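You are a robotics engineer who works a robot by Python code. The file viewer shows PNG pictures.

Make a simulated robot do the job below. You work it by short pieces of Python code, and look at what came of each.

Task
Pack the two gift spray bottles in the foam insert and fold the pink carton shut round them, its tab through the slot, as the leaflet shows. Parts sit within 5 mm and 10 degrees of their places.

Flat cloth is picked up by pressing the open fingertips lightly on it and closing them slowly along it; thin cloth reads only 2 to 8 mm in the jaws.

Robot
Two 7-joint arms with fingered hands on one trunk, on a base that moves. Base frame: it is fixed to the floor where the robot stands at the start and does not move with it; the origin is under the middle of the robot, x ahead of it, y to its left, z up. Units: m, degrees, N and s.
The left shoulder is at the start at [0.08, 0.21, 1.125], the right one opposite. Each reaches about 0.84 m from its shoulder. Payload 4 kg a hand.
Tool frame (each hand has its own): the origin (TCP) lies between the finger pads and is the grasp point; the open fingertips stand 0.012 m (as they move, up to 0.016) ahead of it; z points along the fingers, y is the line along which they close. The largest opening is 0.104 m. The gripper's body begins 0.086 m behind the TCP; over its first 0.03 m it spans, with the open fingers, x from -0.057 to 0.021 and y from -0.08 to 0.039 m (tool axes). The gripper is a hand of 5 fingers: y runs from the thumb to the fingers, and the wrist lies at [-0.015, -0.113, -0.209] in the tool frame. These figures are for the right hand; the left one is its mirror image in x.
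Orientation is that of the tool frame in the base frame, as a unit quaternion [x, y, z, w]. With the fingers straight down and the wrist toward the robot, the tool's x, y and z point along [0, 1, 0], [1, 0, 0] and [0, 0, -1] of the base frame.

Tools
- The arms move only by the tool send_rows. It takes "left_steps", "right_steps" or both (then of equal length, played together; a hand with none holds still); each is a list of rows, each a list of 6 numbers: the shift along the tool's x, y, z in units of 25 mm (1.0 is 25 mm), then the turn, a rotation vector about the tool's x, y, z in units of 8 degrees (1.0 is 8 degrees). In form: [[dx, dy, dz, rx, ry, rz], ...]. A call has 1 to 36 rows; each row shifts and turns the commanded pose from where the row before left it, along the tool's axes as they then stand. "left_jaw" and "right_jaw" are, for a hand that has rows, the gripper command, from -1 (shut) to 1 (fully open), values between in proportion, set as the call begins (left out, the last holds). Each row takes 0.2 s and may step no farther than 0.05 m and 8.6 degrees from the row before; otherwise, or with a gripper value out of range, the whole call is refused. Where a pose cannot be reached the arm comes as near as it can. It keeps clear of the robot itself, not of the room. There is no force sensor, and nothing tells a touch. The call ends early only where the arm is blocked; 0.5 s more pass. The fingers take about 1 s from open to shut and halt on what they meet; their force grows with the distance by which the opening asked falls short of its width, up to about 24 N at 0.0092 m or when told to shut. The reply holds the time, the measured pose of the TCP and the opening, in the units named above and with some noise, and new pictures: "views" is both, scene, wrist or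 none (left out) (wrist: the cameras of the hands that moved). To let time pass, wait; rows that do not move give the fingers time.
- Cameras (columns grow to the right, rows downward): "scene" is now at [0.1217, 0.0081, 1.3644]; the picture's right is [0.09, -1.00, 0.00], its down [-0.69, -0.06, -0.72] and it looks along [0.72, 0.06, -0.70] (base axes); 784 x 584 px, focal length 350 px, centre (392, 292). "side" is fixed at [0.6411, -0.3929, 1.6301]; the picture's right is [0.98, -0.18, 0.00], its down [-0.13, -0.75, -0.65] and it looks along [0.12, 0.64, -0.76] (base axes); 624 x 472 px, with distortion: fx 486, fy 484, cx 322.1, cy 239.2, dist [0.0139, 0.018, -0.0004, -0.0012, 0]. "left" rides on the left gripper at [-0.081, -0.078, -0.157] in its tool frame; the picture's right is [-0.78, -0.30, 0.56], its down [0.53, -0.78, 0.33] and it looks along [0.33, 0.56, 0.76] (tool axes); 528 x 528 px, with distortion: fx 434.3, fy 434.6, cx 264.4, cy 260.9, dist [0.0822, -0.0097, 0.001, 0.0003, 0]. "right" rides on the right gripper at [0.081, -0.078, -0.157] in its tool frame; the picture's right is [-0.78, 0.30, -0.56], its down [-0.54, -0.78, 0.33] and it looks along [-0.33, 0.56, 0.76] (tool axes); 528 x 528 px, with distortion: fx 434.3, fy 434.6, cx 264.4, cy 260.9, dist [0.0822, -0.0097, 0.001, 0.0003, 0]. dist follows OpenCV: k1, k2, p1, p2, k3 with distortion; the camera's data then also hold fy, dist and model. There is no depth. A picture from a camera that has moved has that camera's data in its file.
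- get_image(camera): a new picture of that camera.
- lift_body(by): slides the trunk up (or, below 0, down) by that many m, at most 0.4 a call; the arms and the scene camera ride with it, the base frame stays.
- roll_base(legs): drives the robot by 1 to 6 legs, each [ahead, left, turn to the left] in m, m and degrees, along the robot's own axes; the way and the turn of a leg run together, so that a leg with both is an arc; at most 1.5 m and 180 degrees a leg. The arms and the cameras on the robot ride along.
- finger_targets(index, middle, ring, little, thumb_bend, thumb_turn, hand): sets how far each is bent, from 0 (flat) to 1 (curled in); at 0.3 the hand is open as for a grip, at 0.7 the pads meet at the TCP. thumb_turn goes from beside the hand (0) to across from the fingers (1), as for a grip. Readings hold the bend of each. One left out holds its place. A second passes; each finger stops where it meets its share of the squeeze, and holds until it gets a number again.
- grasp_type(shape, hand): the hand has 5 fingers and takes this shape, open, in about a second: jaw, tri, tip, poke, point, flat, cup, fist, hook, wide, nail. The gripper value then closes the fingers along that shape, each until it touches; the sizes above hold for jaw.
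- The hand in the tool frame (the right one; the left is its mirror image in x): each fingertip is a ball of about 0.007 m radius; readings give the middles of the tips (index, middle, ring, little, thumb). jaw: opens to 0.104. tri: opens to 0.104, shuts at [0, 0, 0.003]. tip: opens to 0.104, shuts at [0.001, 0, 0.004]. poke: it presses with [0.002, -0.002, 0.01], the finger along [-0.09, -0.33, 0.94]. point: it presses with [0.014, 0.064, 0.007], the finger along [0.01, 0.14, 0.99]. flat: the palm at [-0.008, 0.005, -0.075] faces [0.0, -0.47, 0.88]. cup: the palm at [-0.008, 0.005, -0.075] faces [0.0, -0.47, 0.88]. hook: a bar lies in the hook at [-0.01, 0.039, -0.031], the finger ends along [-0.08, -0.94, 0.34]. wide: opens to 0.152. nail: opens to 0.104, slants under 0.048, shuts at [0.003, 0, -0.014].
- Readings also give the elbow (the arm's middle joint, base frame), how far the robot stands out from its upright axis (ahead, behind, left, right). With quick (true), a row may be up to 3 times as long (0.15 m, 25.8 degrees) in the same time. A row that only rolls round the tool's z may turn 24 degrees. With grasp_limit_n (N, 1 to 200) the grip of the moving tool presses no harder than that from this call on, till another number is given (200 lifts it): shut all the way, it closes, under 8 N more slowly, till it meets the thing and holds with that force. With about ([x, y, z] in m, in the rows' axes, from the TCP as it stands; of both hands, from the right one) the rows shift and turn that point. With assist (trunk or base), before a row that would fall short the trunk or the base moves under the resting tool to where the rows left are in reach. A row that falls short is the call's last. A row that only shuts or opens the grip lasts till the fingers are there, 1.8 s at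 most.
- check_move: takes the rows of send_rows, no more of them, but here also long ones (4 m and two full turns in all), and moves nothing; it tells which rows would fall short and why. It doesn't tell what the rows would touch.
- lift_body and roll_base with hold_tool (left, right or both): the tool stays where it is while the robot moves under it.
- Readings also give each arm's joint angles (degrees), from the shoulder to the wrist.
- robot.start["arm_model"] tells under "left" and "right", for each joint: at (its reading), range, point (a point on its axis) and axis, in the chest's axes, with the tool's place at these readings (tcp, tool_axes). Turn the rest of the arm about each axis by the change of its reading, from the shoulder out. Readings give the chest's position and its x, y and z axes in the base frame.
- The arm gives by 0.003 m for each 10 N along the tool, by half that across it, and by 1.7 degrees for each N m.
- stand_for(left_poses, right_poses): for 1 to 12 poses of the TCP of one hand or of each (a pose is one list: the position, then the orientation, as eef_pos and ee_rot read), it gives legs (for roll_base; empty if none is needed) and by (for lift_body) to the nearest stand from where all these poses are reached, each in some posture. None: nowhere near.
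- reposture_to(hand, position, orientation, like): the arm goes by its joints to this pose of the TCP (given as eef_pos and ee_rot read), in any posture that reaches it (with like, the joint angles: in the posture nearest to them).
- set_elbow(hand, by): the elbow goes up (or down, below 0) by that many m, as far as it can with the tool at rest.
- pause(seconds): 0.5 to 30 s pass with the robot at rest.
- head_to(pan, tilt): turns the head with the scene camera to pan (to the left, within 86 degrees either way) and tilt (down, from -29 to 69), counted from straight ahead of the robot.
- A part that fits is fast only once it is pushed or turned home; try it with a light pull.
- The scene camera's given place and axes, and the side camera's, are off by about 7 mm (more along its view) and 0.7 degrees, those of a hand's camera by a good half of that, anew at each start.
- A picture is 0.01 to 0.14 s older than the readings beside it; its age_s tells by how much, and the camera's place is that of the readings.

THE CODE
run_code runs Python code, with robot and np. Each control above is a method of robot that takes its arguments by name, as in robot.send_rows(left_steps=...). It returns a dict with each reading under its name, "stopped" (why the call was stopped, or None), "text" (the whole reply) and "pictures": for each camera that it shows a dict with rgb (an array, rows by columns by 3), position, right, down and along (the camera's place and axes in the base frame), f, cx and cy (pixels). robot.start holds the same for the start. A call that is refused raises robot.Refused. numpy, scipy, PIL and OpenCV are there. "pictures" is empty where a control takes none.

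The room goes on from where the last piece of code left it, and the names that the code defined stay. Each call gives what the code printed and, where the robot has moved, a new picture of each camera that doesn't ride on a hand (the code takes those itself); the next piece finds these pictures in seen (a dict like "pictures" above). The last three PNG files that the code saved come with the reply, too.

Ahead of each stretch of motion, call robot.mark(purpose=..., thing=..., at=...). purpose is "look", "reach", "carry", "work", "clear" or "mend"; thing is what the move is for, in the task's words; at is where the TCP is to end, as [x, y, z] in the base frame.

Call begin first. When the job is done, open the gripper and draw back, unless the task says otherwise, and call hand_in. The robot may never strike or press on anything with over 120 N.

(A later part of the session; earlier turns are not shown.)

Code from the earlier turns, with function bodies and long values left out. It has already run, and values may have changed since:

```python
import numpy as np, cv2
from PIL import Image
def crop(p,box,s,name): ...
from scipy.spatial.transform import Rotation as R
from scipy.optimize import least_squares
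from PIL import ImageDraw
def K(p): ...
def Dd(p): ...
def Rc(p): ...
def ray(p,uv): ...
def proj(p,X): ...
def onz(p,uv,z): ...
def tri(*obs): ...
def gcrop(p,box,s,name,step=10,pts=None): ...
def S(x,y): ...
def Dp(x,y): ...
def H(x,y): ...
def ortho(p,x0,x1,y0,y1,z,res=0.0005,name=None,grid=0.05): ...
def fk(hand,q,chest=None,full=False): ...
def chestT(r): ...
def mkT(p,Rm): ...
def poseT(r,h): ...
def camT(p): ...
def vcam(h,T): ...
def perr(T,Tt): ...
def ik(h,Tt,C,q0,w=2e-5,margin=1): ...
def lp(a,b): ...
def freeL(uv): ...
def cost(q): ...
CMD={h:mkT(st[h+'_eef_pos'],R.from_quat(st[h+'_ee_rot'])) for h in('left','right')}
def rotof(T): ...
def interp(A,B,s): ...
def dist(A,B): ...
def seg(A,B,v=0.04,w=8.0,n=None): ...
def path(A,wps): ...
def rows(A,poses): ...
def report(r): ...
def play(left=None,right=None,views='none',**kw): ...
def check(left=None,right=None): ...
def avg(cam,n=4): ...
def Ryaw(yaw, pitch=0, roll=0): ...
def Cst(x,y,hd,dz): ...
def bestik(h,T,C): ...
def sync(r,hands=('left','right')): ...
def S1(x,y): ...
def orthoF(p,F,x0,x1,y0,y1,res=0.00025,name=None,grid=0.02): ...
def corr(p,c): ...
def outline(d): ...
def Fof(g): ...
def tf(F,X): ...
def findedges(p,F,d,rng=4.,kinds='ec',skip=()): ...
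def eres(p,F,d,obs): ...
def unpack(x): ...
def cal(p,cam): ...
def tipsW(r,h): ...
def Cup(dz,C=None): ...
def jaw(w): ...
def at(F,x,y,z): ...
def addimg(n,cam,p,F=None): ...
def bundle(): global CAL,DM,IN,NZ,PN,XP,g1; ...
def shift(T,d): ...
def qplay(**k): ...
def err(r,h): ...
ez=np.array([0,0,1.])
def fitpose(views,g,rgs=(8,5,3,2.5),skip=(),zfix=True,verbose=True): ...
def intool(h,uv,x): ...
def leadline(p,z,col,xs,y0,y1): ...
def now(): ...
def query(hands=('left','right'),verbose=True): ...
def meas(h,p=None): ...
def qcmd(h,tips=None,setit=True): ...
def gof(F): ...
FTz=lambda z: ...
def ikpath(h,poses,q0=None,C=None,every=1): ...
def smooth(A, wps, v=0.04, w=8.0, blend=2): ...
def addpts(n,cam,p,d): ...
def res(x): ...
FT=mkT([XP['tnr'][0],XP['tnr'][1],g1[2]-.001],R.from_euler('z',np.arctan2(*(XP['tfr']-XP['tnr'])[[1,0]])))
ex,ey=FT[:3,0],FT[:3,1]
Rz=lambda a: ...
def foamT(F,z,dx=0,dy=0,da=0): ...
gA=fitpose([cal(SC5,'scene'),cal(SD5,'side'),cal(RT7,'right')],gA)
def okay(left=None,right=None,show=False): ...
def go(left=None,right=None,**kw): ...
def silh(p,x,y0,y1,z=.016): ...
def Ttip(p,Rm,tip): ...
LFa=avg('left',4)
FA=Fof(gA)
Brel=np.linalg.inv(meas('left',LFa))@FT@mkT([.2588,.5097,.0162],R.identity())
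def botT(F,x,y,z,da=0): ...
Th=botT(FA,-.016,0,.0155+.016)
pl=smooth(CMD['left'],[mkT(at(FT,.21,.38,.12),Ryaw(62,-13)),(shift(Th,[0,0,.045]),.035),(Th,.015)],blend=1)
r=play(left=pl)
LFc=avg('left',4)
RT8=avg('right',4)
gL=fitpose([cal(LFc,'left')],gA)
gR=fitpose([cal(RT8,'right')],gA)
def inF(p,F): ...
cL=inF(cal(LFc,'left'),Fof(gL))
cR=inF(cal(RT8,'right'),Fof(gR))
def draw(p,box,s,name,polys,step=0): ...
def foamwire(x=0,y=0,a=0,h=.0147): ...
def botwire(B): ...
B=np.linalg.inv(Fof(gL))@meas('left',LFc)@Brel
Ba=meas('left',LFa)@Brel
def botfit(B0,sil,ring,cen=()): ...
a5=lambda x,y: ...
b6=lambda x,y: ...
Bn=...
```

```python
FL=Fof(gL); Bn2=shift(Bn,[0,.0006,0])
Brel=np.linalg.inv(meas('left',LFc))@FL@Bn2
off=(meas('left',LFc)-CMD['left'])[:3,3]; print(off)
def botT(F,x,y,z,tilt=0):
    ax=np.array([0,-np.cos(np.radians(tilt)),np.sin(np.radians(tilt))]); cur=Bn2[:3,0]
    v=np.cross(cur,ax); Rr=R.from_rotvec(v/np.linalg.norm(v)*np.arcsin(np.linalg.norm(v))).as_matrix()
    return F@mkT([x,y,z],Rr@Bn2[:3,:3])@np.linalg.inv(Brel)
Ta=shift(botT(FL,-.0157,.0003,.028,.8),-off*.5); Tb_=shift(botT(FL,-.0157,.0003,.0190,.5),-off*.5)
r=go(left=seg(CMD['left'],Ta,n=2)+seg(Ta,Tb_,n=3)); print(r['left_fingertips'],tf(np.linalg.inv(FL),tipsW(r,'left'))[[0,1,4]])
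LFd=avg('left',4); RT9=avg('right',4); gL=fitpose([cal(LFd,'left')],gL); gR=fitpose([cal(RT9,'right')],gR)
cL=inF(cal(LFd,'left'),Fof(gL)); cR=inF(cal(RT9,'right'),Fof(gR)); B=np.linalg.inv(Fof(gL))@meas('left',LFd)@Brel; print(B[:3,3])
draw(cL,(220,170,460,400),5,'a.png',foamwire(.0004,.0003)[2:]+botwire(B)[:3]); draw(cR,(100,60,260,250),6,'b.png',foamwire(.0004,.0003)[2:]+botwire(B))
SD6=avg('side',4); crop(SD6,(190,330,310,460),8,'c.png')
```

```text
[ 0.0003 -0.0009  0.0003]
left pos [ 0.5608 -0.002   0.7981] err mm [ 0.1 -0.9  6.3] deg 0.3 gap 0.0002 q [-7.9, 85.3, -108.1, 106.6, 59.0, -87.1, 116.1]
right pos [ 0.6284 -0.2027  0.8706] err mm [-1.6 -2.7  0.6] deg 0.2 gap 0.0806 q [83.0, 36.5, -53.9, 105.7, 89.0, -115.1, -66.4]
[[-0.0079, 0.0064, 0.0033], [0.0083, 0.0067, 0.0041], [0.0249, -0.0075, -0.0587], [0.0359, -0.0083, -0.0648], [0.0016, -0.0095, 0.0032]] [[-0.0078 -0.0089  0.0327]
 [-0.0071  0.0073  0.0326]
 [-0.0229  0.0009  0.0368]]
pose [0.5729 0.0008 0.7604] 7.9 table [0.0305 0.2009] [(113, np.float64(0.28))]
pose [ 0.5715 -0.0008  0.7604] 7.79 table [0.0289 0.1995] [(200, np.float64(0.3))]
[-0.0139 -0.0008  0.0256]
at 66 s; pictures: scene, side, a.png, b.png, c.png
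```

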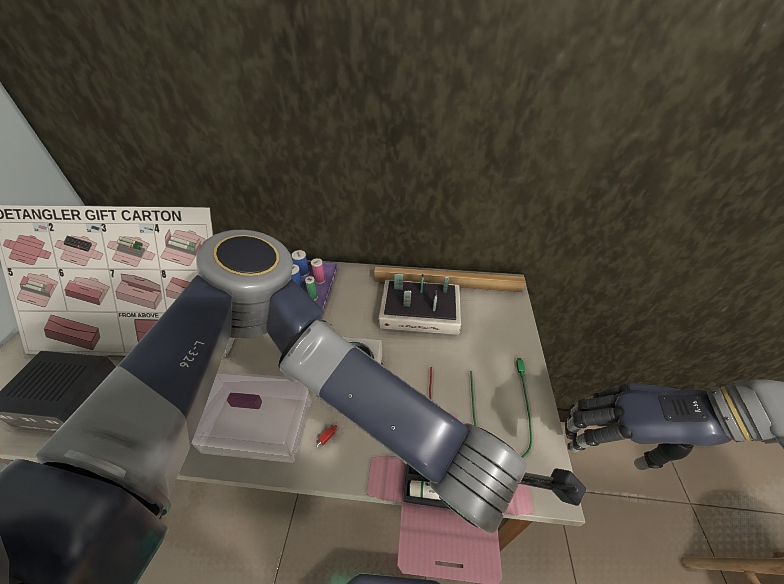

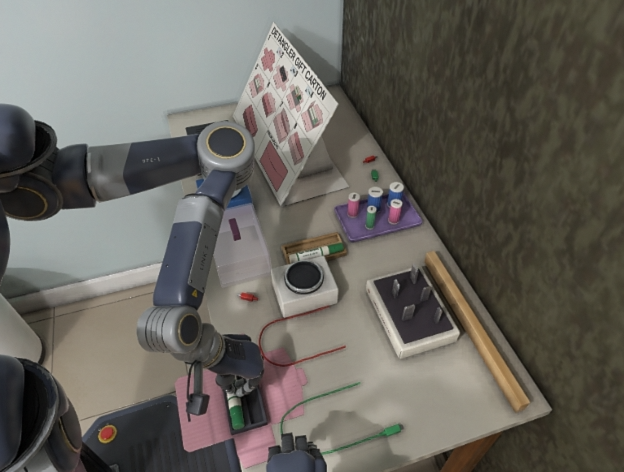

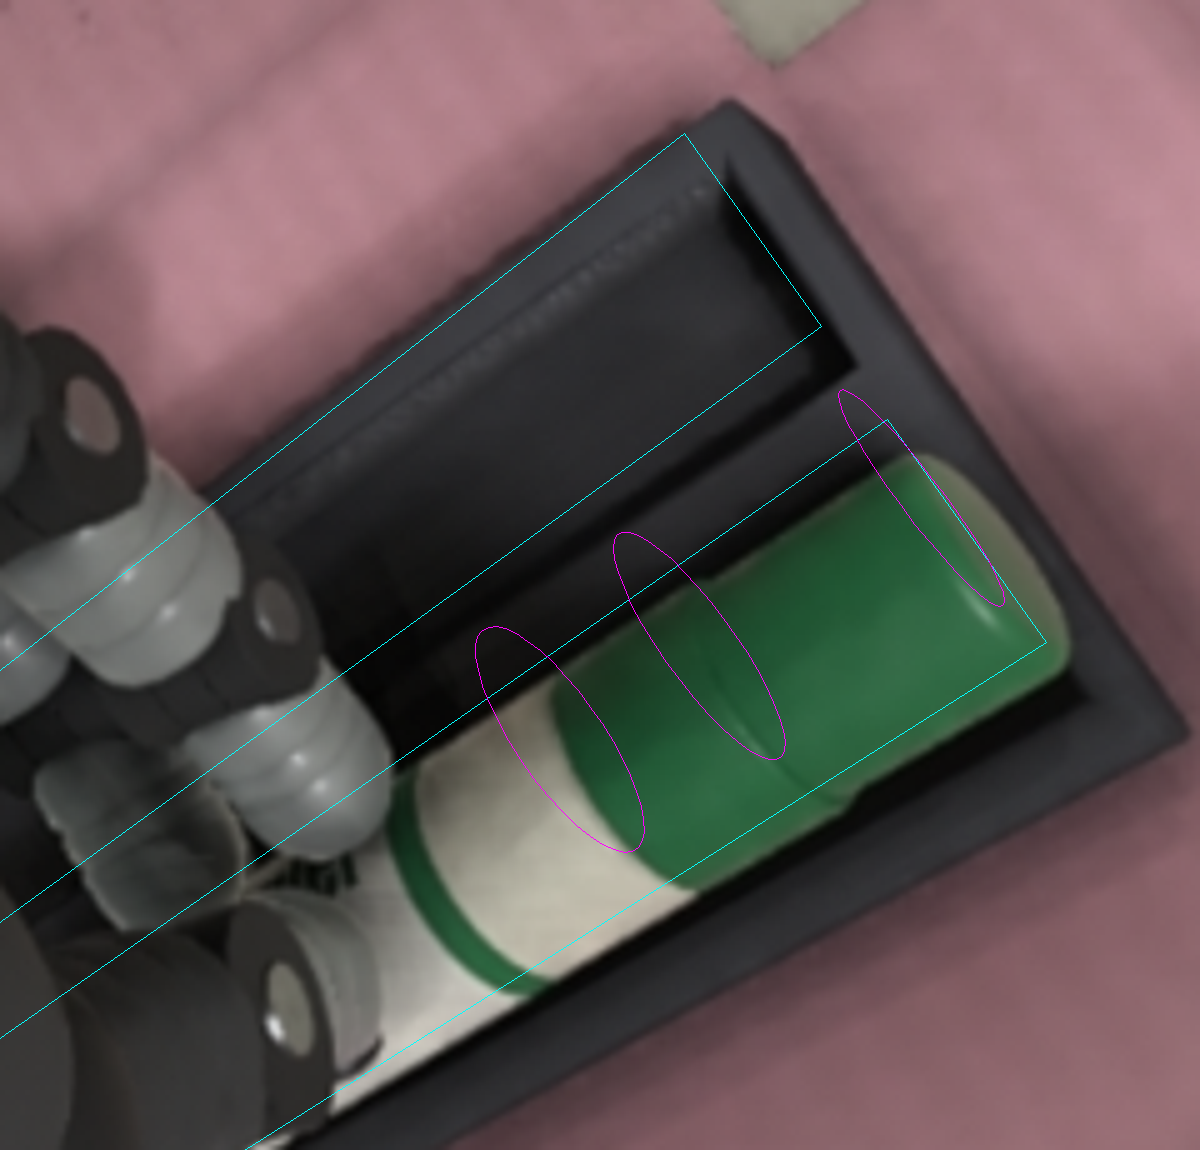

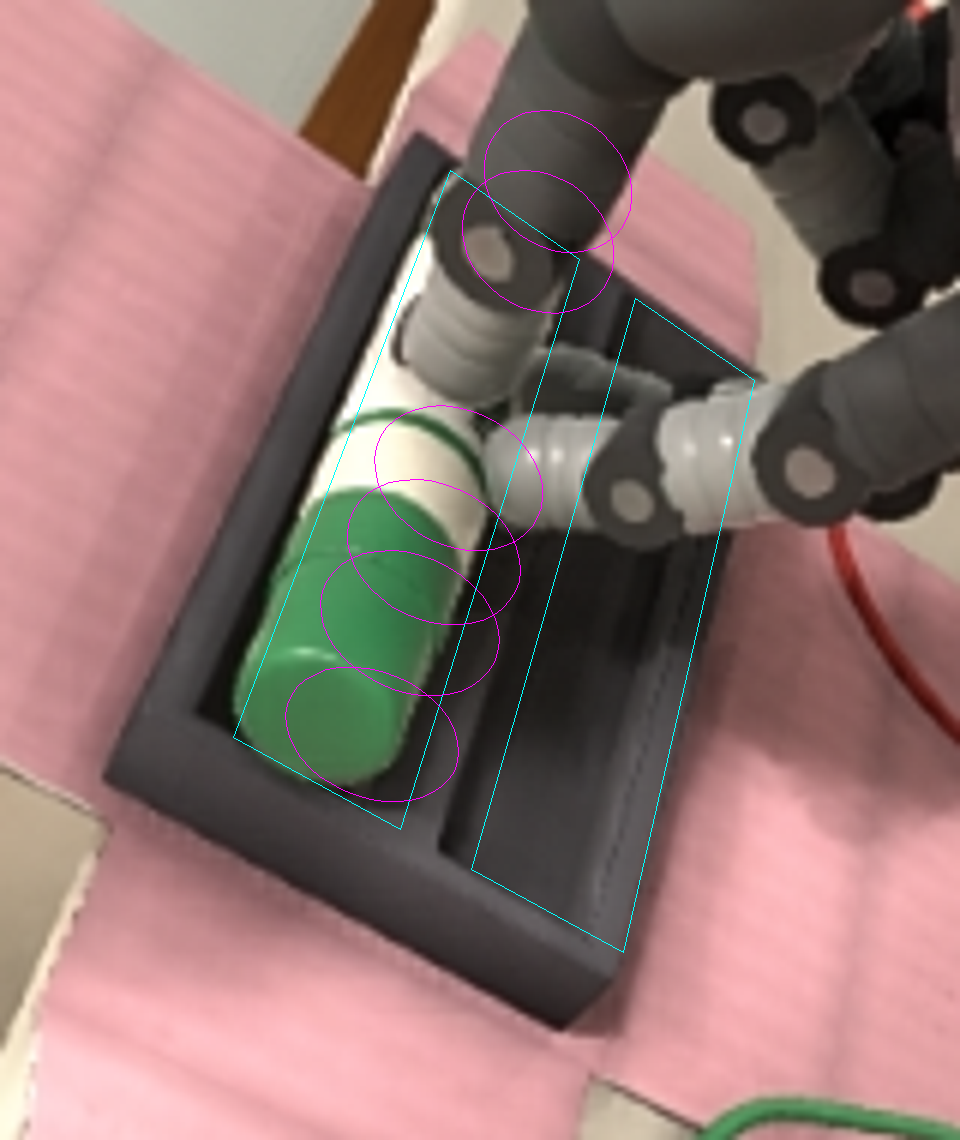

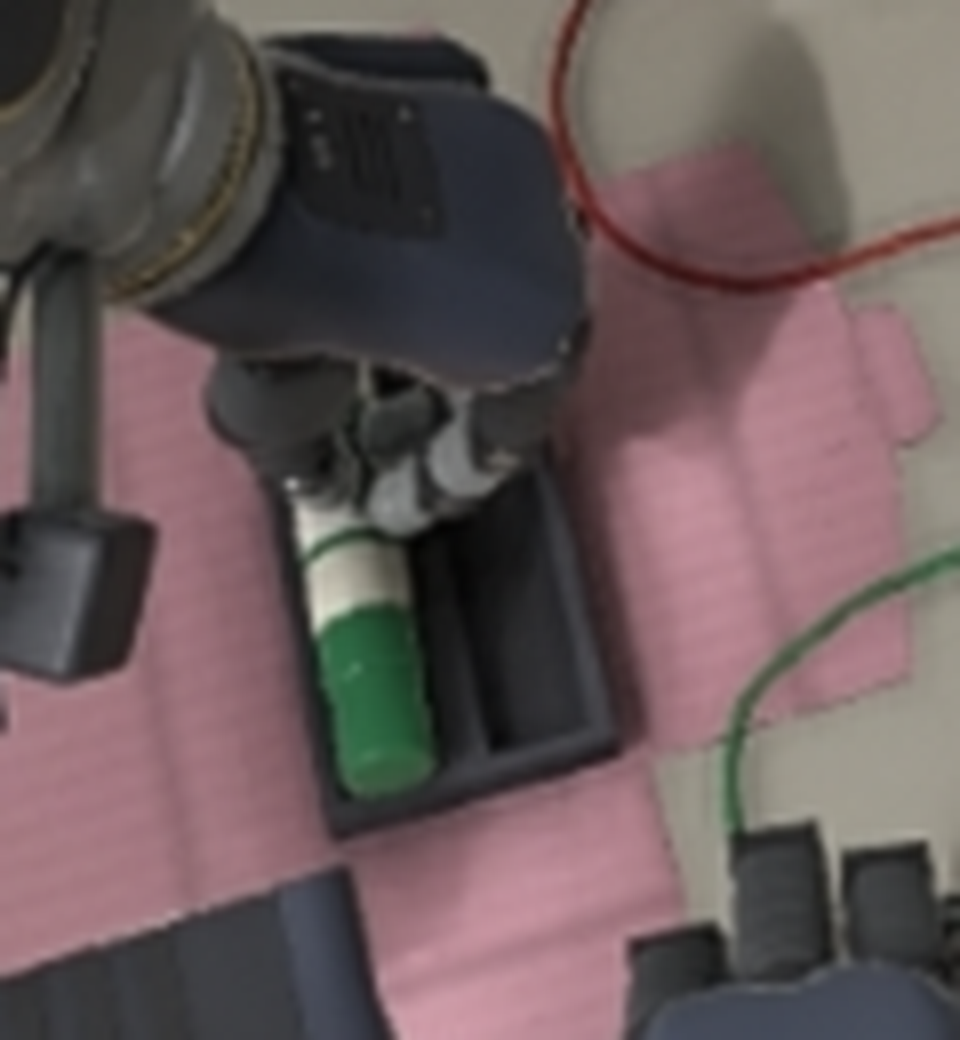

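```python
robot.mark(purpose='clear',thing='first spray bottle',at=shift(CMD['left'],[0,0,.03])[:3,3].tolist())
r=go(left=path(CMD['left'],[(shift(CMD['left'],[0,0,.010]),.004),(shift(CMD['left'],[0,0,.03]),.02)]))
LFd=avg('left',4); RT9=avg('right',4); gL=fitpose([cal(LFd,'left')],gL); gR=fitpose([cal(RT9,'right')],gR)
cL=inF(cal(LFd,'left'),Fof(gL)); cR=inF(cal(RT9,'right'),Fof(gR))
draw(cL,(220,190,480,440),4.5,'a.png',foamwire(.0004,.0003)); draw(cR,(100,60,260,250),6,'b.png',foamwire(.0004,.0003))
SD6=avg('side',4); crop(SD6,(190,330,310,460),8,'c.png')
```

```text
left pos [0.5608 0.0006 0.8217] err mm [ 0.1  1.7 -0.1] deg 0.3 gap 0.0 q [-7.2, 87.5, -104.4, 108.5, 62.0, -90.0, 115.1]
right pos [ 0.6287 -0.2028  0.8708] err mm [-1.3 -2.8  0.8] deg 0.3 gap 0.0806 q [83.0, 36.5, -53.8, 105.8, 89.1, -115.2, -66.3]
pose [0.5736 0.0005 0.7604] 7.95 table [0.0311 0.2004] [(112, np.float64(0.29))]
pose [ 0.5716 -0.0006  0.7604] 7.75 table [0.029  0.1996] [(192, np.float64(0.26))]
at 68 s; pictures: scene, side, a.png, b.png, c.png
```

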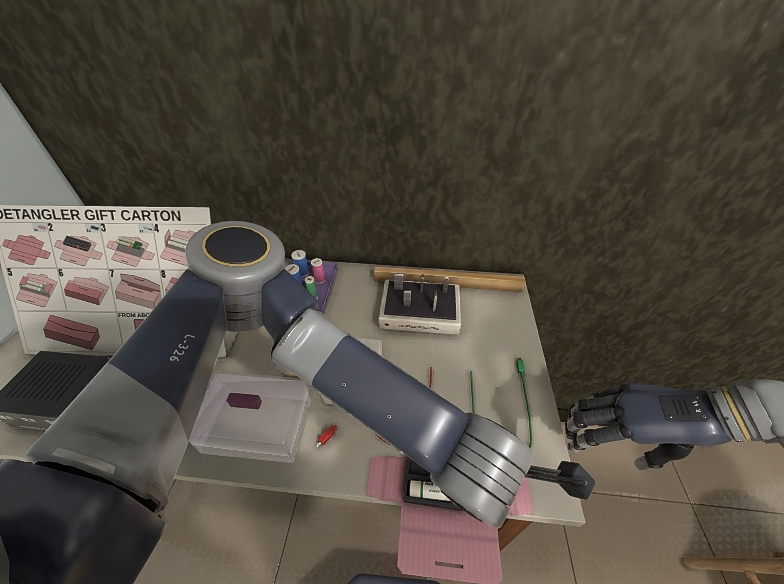

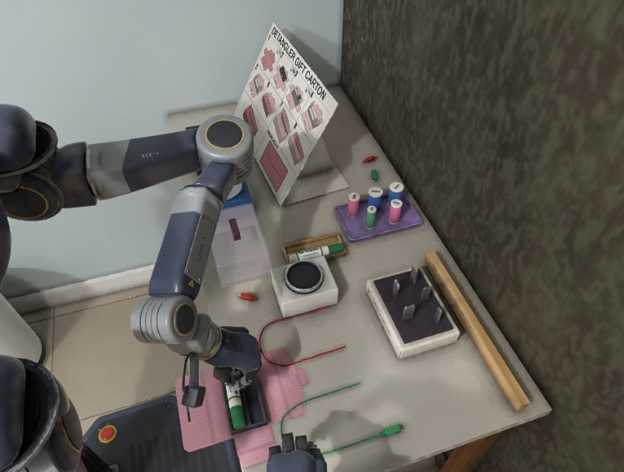

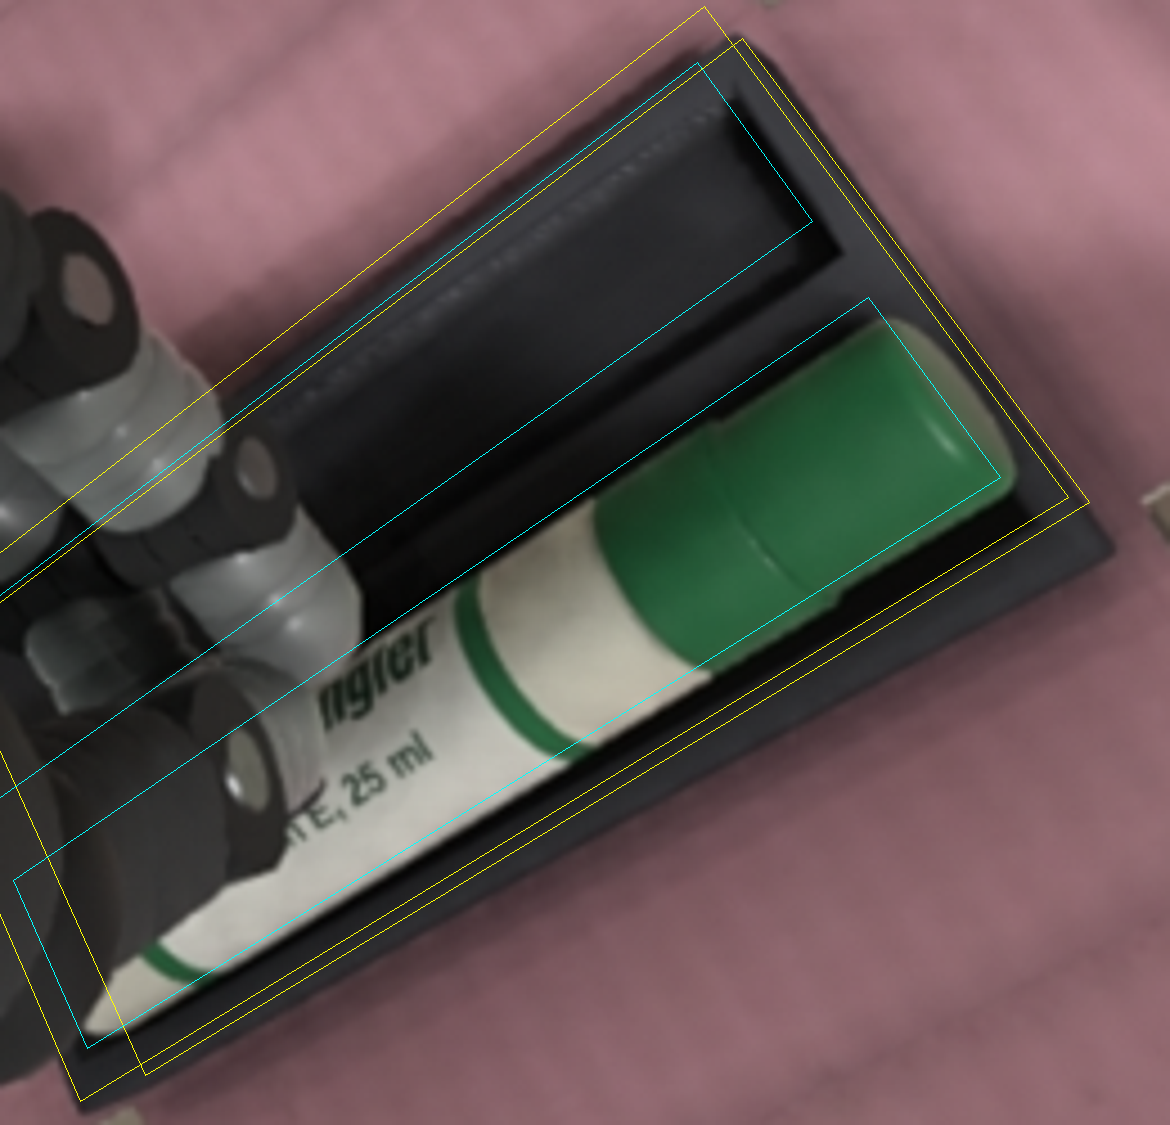

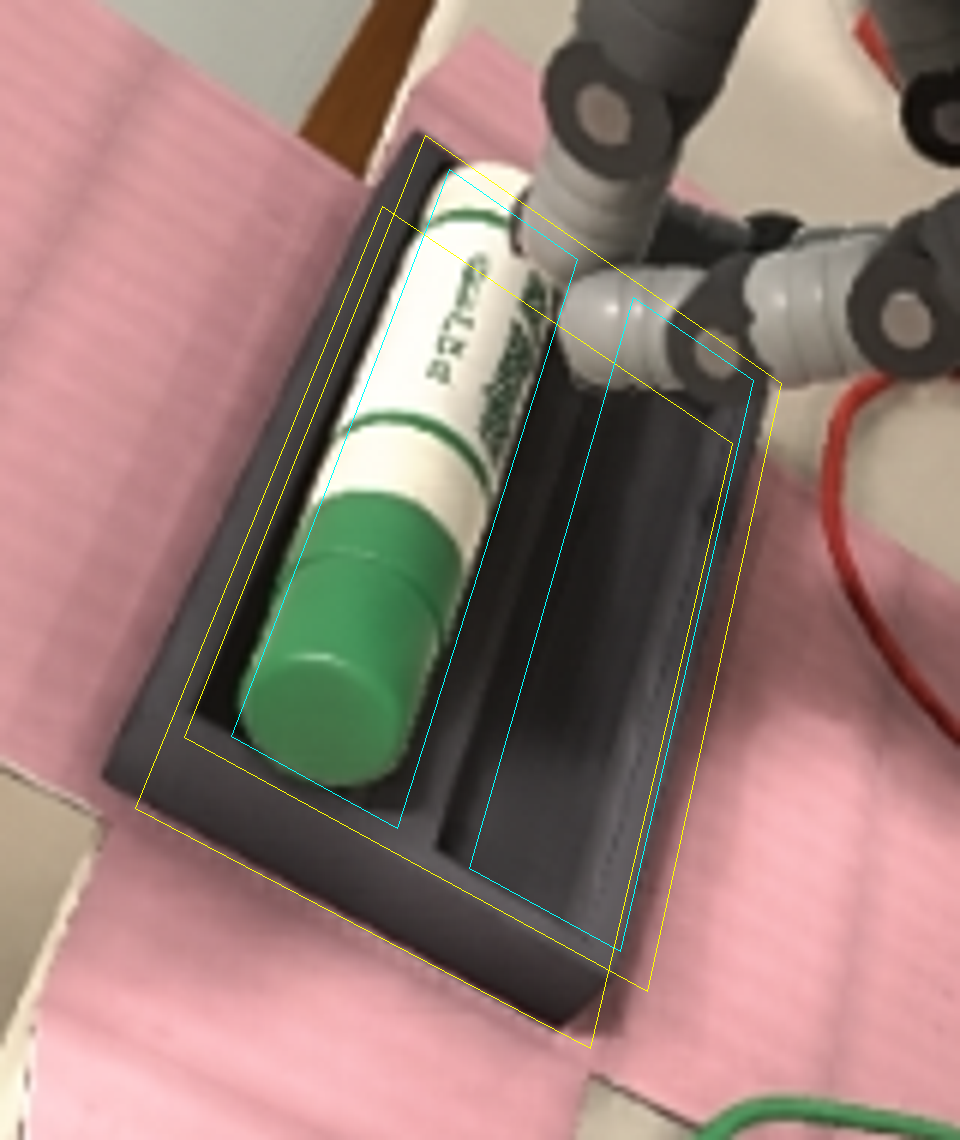

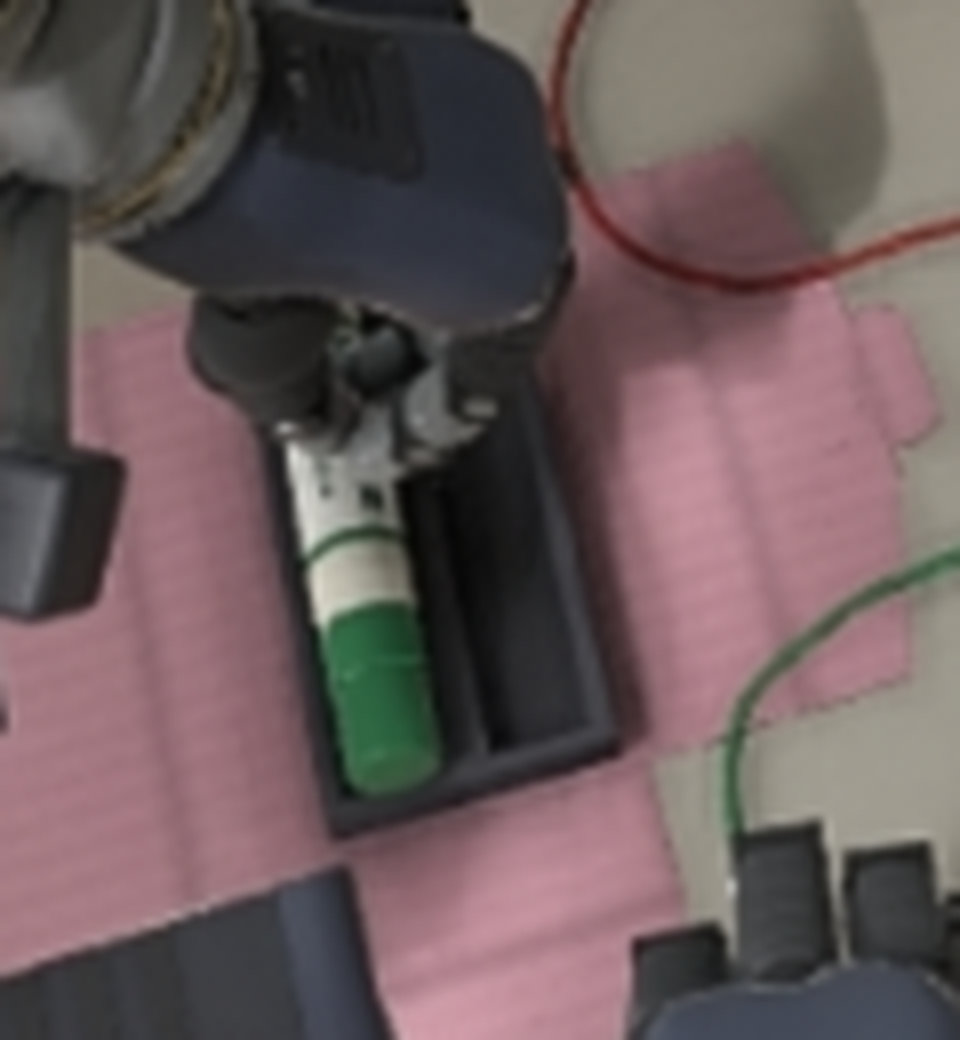

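```python
a45=lambda x,y:(220+x/4.5-.5,190+y/4.5-.5)
def foamfit(obs,x0=(0,0,0)):
    def f(x):
        F=mkT([x[0],x[1],0],Rz(x[2])); return np.concatenate([proj(p,tf(F,np.array(X)))[0]-uv for p,uv,X in obs])
    s=least_squares(f,x0,x_scale=[.001,.001,1]); print('foam',s.x,s.fun.round(1)); return s.x
fx=foamfit([(cL,a45(735,88),(.0272,-.064,.0147)),(cL,a45(842,255),(.005,-.064,.0147)),(cL,a45(740,32),(.032,-.068,.0147)),(cL,a45(1117,549),(-.032,-.068,0)),(cL,a45(80,1111),(-.032,.068,.0147)),(cR,b6(438,850),(.005,-.064,.0147)),(cR,b6(193,713),(-.0272,-.064,.0147)),(cR,b6(102,777),(-.032,-.068,0)),(cR,b6(562,1027),(.032,-.068,0)),(cR,b6(417,130),(-.032,.068,.0147))])
B0=mkT([-.018,-.002,.02],Rz(-92))
Bn=botfit(B0,[(cL,a45(712,425),.011),(cL,a45(530,543),.011),(cL,a45(838,603),.011),(cL,a45(650,715),.011),(cL,a45(400,868),.011),(cL,a45(150,1008),.011),(cR,b6(424,222),.011),(cR,b6(322,472),.011),(cR,b6(452,625),.011),(cR,b6(520,430),.011)],
 [(cL,a45(632,592),.0265),(cL,a45(510,680),.0110),(cL,a45(180,960),-.0470),(cR,b6(385,492),.0265),(cR,b6(395,421),.0110),(cR,b6(470,222),-.0470)],[(cR,b6(326,722),.0628)])
draw(cL,(220,190,480,440),4.5,'a.png',foamwire(*fx)+botwire(Bn)); draw(cR,(100,60,260,250),6,'b.png',foamwire(*fx)+botwire(Bn))
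```

```text
foam [-0.0026 -0.     -1.6997] [-1.   0.5  0.2  0.2 -0.3  0.4 -0.3 -0.3  0.1  0.  -0.7  0.2  0.2 -0.1 -0.7  1.1 -1.   1.9  0.6 -0.1]
centre [-0.0181 -0.0056  0.0203] cap [-0.0203 -0.0684  0.0275] foot [-0.0159  0.0571  0.013 ] res [-0.7 -0.5 -0.4 -0.1  0.4 -0.5  0.1 -0.4 -0.4  0.   0.6 -0.4 -0.1  0.8 -0.1 -0.1  0.8 -0.4 -0.3]
at 68 s; pictures: a.png, b.png
```

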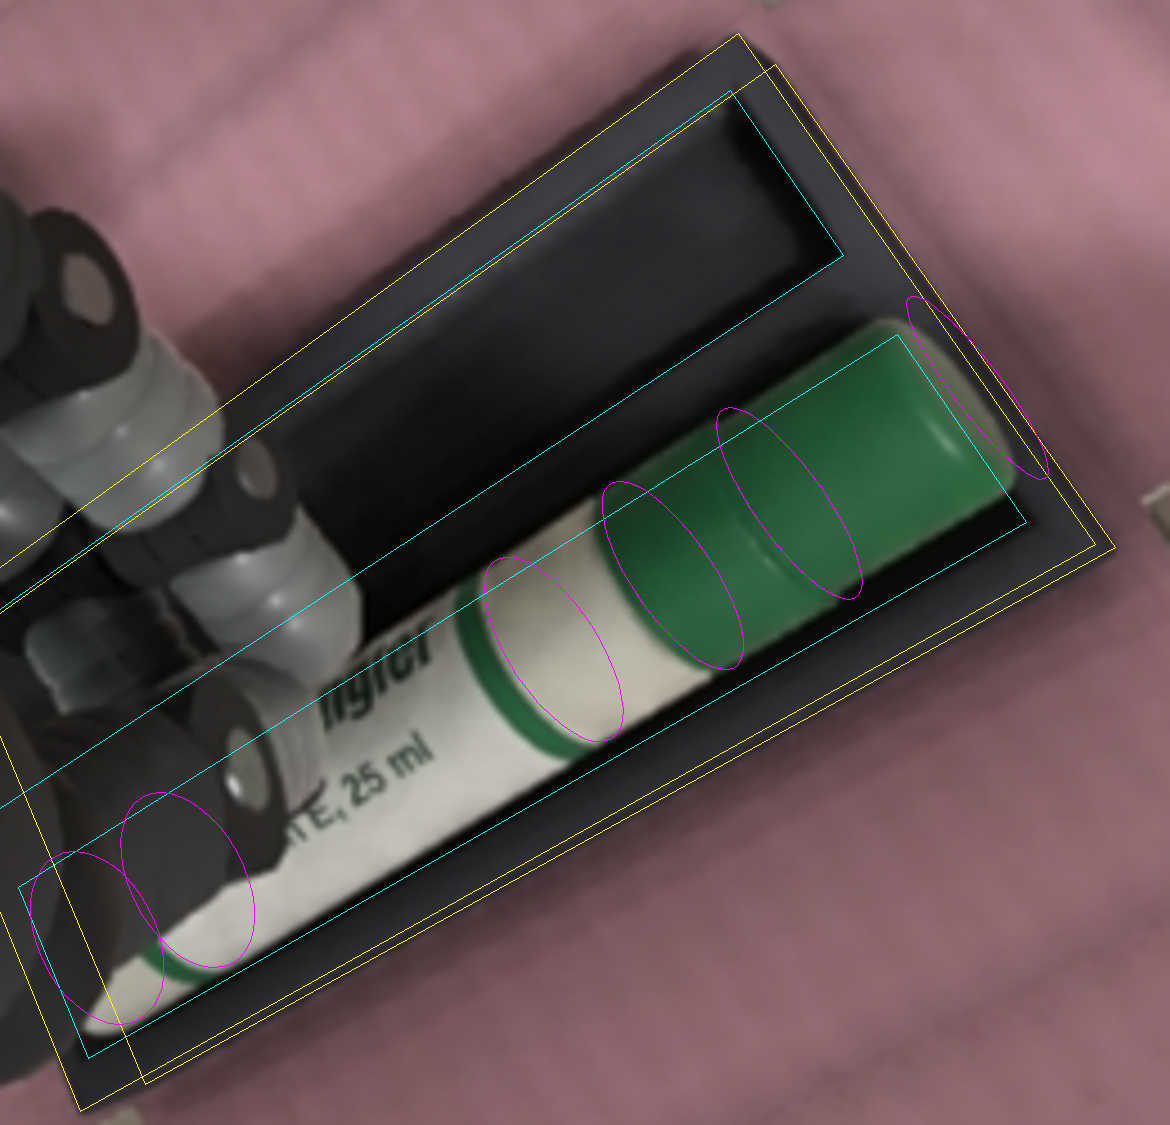

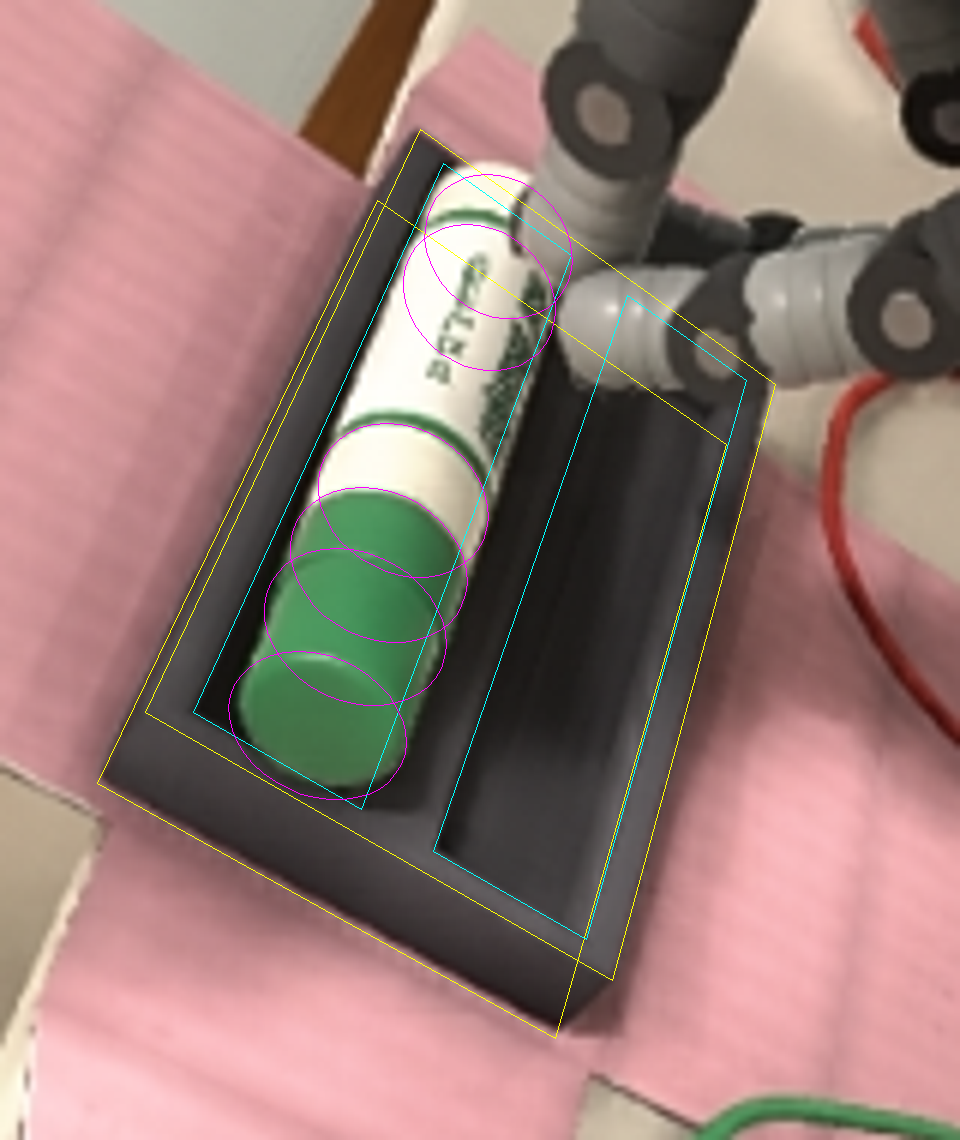

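```python
FL=Fof(gL); FRr=Fof(gR); FA=Fof((gL+gA)/2); YC=np.degrees(gA[3])
Ffo=FL@mkT([fx[0],fx[1],0],Rz(fx[2]))
TgL=mkT(at(Ffo,0,.022,.0150),Ryaw(np.degrees(gL[3])+fx[2],0))
TH4=np.array([0,-.0265,.0033])
def thumbR(F,x,y,z,yaw=90,pitch=35,tip=TH4): return Ttip(at(F,x,y,z),Ryaw(np.degrees(gof(F)[3])+yaw,pitch),tip)
TR0=thumbR(FA,-.0205,-.090,.0275); TR1=thumbR(FA,-.017,-.069,.0275)
pl=path(CMD['left'],[(shift(TgL,[0,0,.04]),.02,5),(shift(TgL,[0,0,.012]),.015),(TgL,.006)])
pr=seg(CMD['right'],shift(TR0,-ey*.03+ez*.01),n=len(pl))
print(okay(left=pl,right=pr+[TR0,TR1],show=True),ikpath('left',pl),ikpath('right',pr+[TR1]))
```

```text
every row is in reach
True (array([  -8.,   82., -119.,  113.,   41.,  -90.,  130.]), array([0., 0.]), array([0.5996, 0.2627, 1.0964])) (array([ 106.,    7.,  -85.,  103.,   83., -114.,  -82.]), array([9.5, 2.6]), array([ 0.3444, -0.2066,  0.8277]))
at 68 s; pictures: scene, side
```

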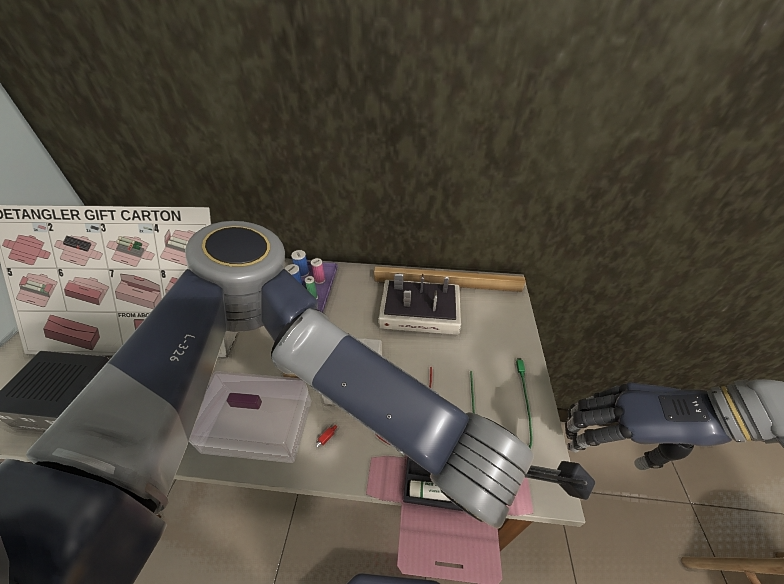

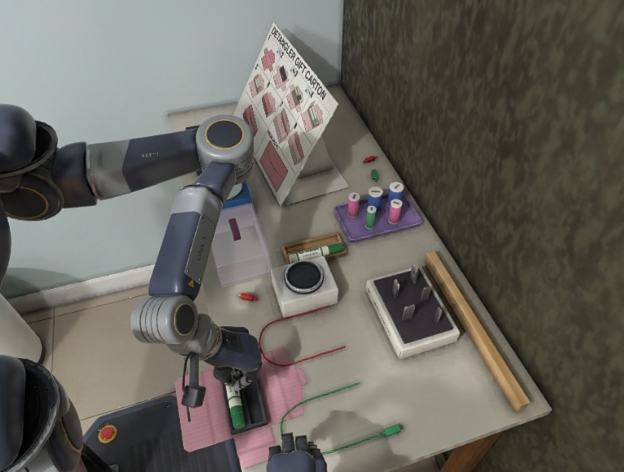

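```python
TR0=thumbR(FA,-.0175,-.090,.0275,pitch=30); TR1=thumbR(FA,-.0165,-.069,.0275,pitch=30)
pl=path(CMD['left'],[(shift(TgL,[0,0,.04]),.012,4),(shift(TgL,[0,0,.012]),.015),(TgL,.006)])
pr=seg(CMD['right'],shift(TR0,-ey*.012+ez*.003),n=len(pl))
robot.mark(purpose='mend',thing='foam insert and first spray bottle',at=TgL[:3,3].tolist())
r=go(left=pl,right=pr,left_jaw=jaw(.08),right_jaw=jaw(.04))
print(tf(np.linalg.inv(Ffo),tipsW(r,'left'))[[0,1,4]]); print(r['right_fingertips'],tf(np.linalg.inv(FA),tipsW(r,'right')))
RT9=avg('right',3); crop(RT9,(0,0,528,528),2,'b.png'); LFd=avg('left',3); crop(LFd,(0,0,528,528),2,'a.png')
```

```text
left pos [0.5683 0.0214 0.7754] err mm [-0.3 -0.5 -0. ] deg 0.2 gap 0.0794 q [-8.9, 83.1, -119.4, 113.3, 41.1, -89.9, 131.4]
right pos [ 0.5675 -0.0825  0.8071] err mm [ 0.3 -1.   0.1] deg 0.3 gap 0.041 q [94.1, 66.3, -118.7, 107.1, 130.2, -60.4, -97.7]
[[ 0.047   0.0136  0.0111]
 [ 0.0468  0.0302  0.0108]
 [-0.0483  0.0212  0.0117]]
[[0.0061, 0.026, 0.0041], [-0.0109, 0.0273, 0.004], [-0.0268, 0.0273, -0.0007], [-0.0429, 0.0301, -0.0116], [-0.0001, -0.0282, 0.0034]] [[-0.0235 -0.0571  0.0561]
 [-0.0065 -0.056   0.0568]
 [ 0.0094 -0.0583  0.0608]
 [ 0.0256 -0.0613  0.0716]
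 [-0.0173 -0.1045  0.0297]]
at 72 s; pictures: scene, side, b.png, a.png
```

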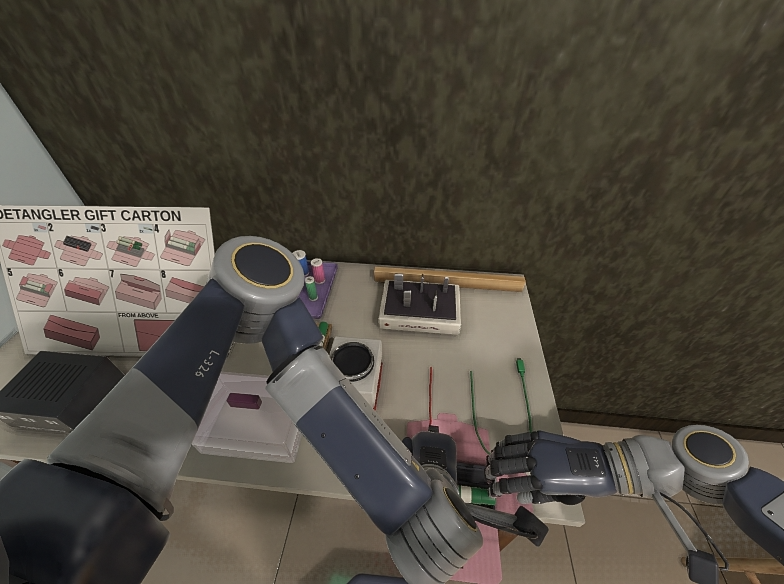

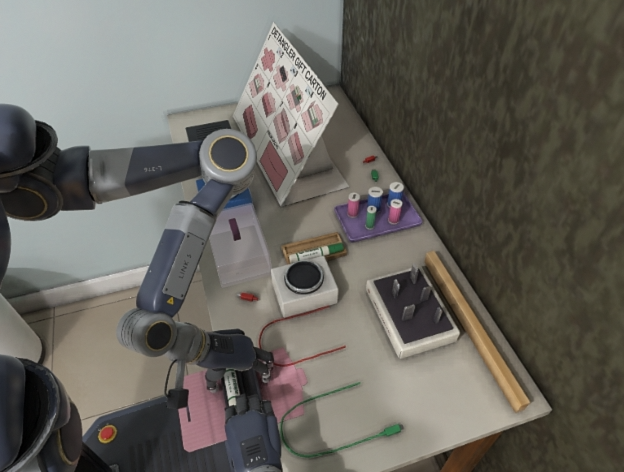

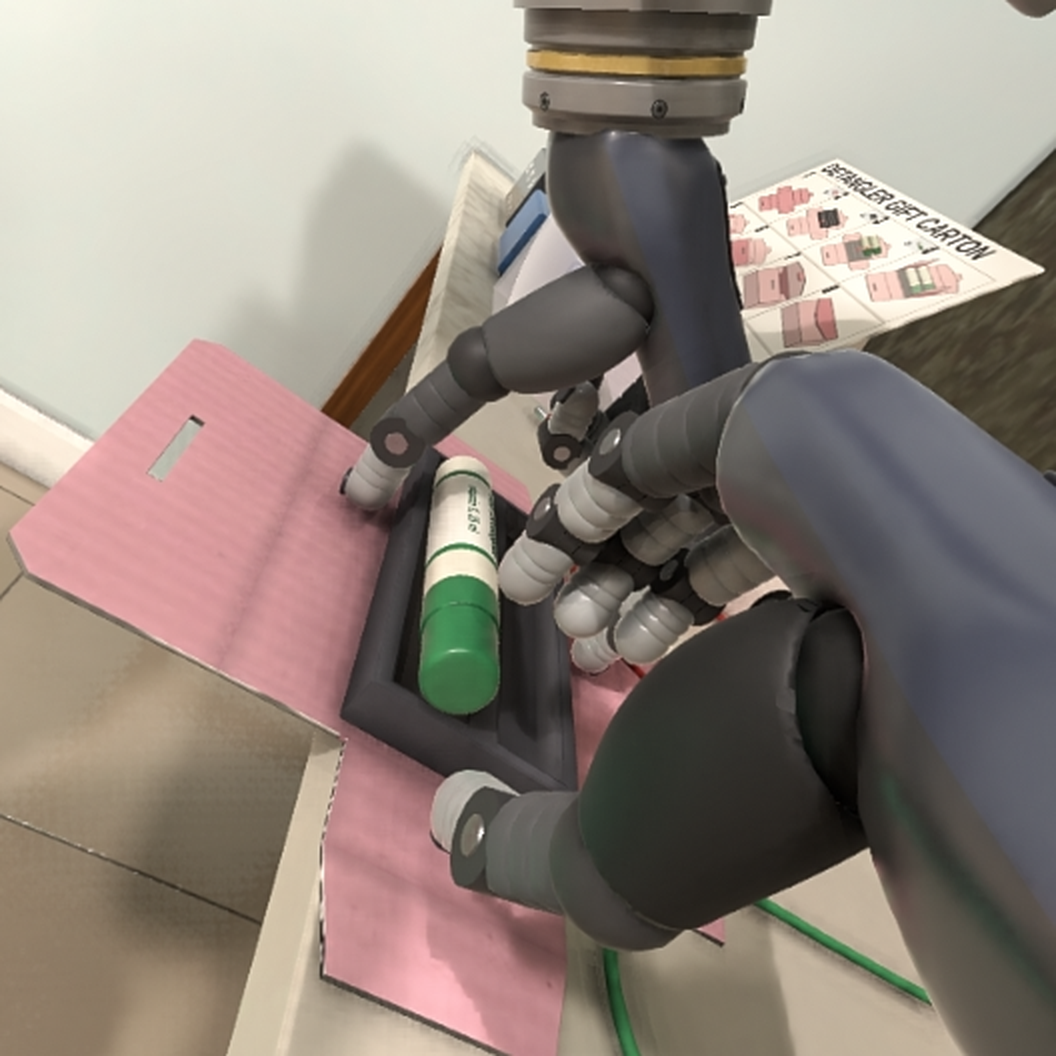

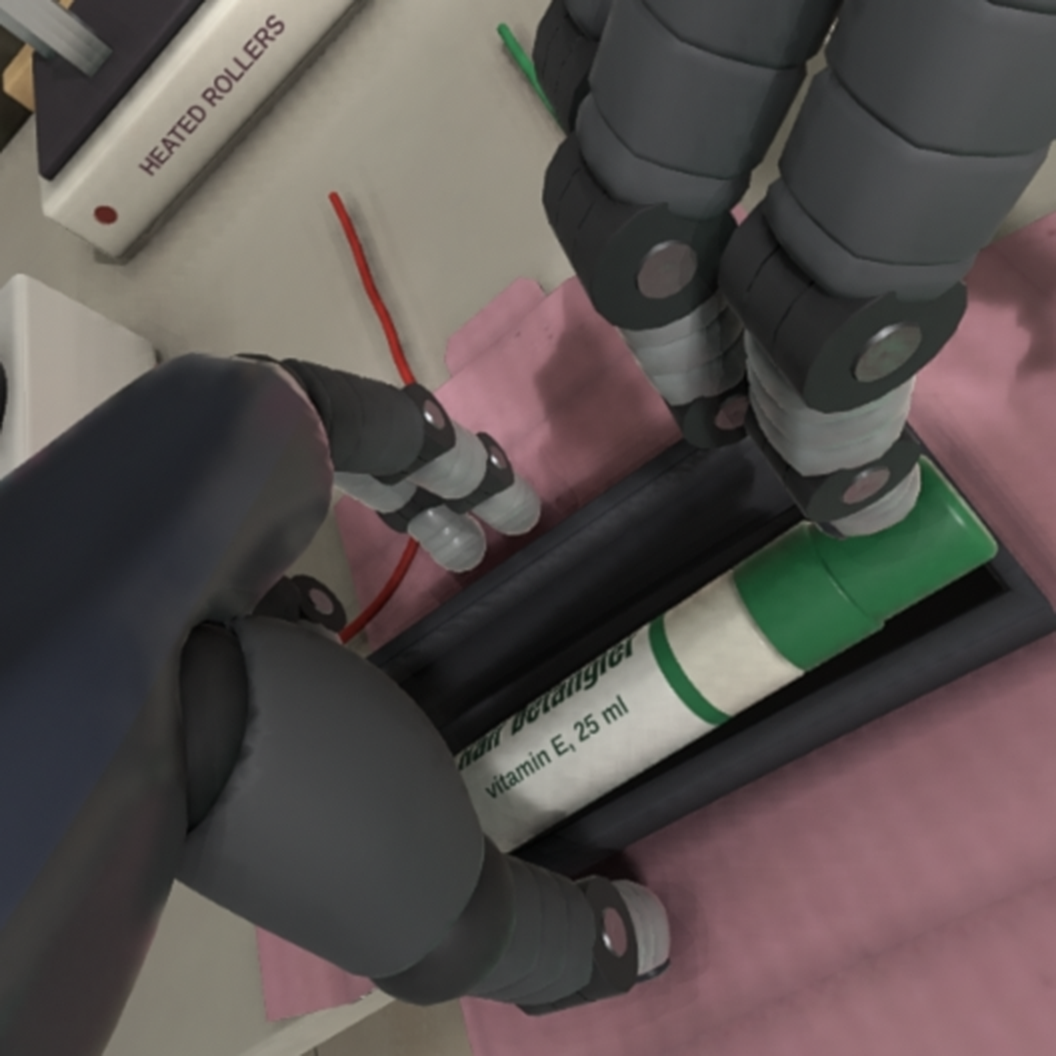

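```python
r=play(left=[CMD['left']],left_jaw=-1,grasp_limit_n=8); print(tf(np.linalg.inv(FA),tipsW(r,'left'))[[0,1,4]])
RT9=avg('right',3); LFd=avg('left',3); gL=fitpose([cal(LFd,'left')],gL); gR=fitpose([cal(RT9,'right')],gR)
cL=inF(cal(LFd,'left'),Fof(gL)); cR=inF(cal(RT9,'right'),Fof(gR))
draw(cL,(200,200,528,480),3.6,'a.png',foamwire(*fx)); draw(cR,(140,200,320,420),5,'b.png',foamwire(*fx))
```

```text
left pos [0.568  0.0228 0.7742] err mm [-0.6  0.9 -1.2] deg 0.1 gap 0.0615 q [-8.8, 83.1, -119.5, 113.3, 41.0, -89.9, 131.4]
right pos [ 0.5671 -0.0827  0.8078] err mm [-0.1 -1.2  0.8] deg 0.3 gap 0.041 q [94.2, 66.3, -118.7, 107.1, 130.3, -60.5, -97.7]
[[ 0.0363  0.0123  0.0099]
 [ 0.0373  0.0306  0.0095]
 [-0.0398  0.0239  0.0113]]
pose [0.5737 0.0021 0.7604] 7.92 table [0.0315 0.2021] [(49, np.float64(0.43))]
pose [0.5729 0.0008 0.7604] 7.73 table [0.0305 0.2009] [(146, np.float64(0.39))]
at 73 s; pictures: scene, side, a.png, b.png
```

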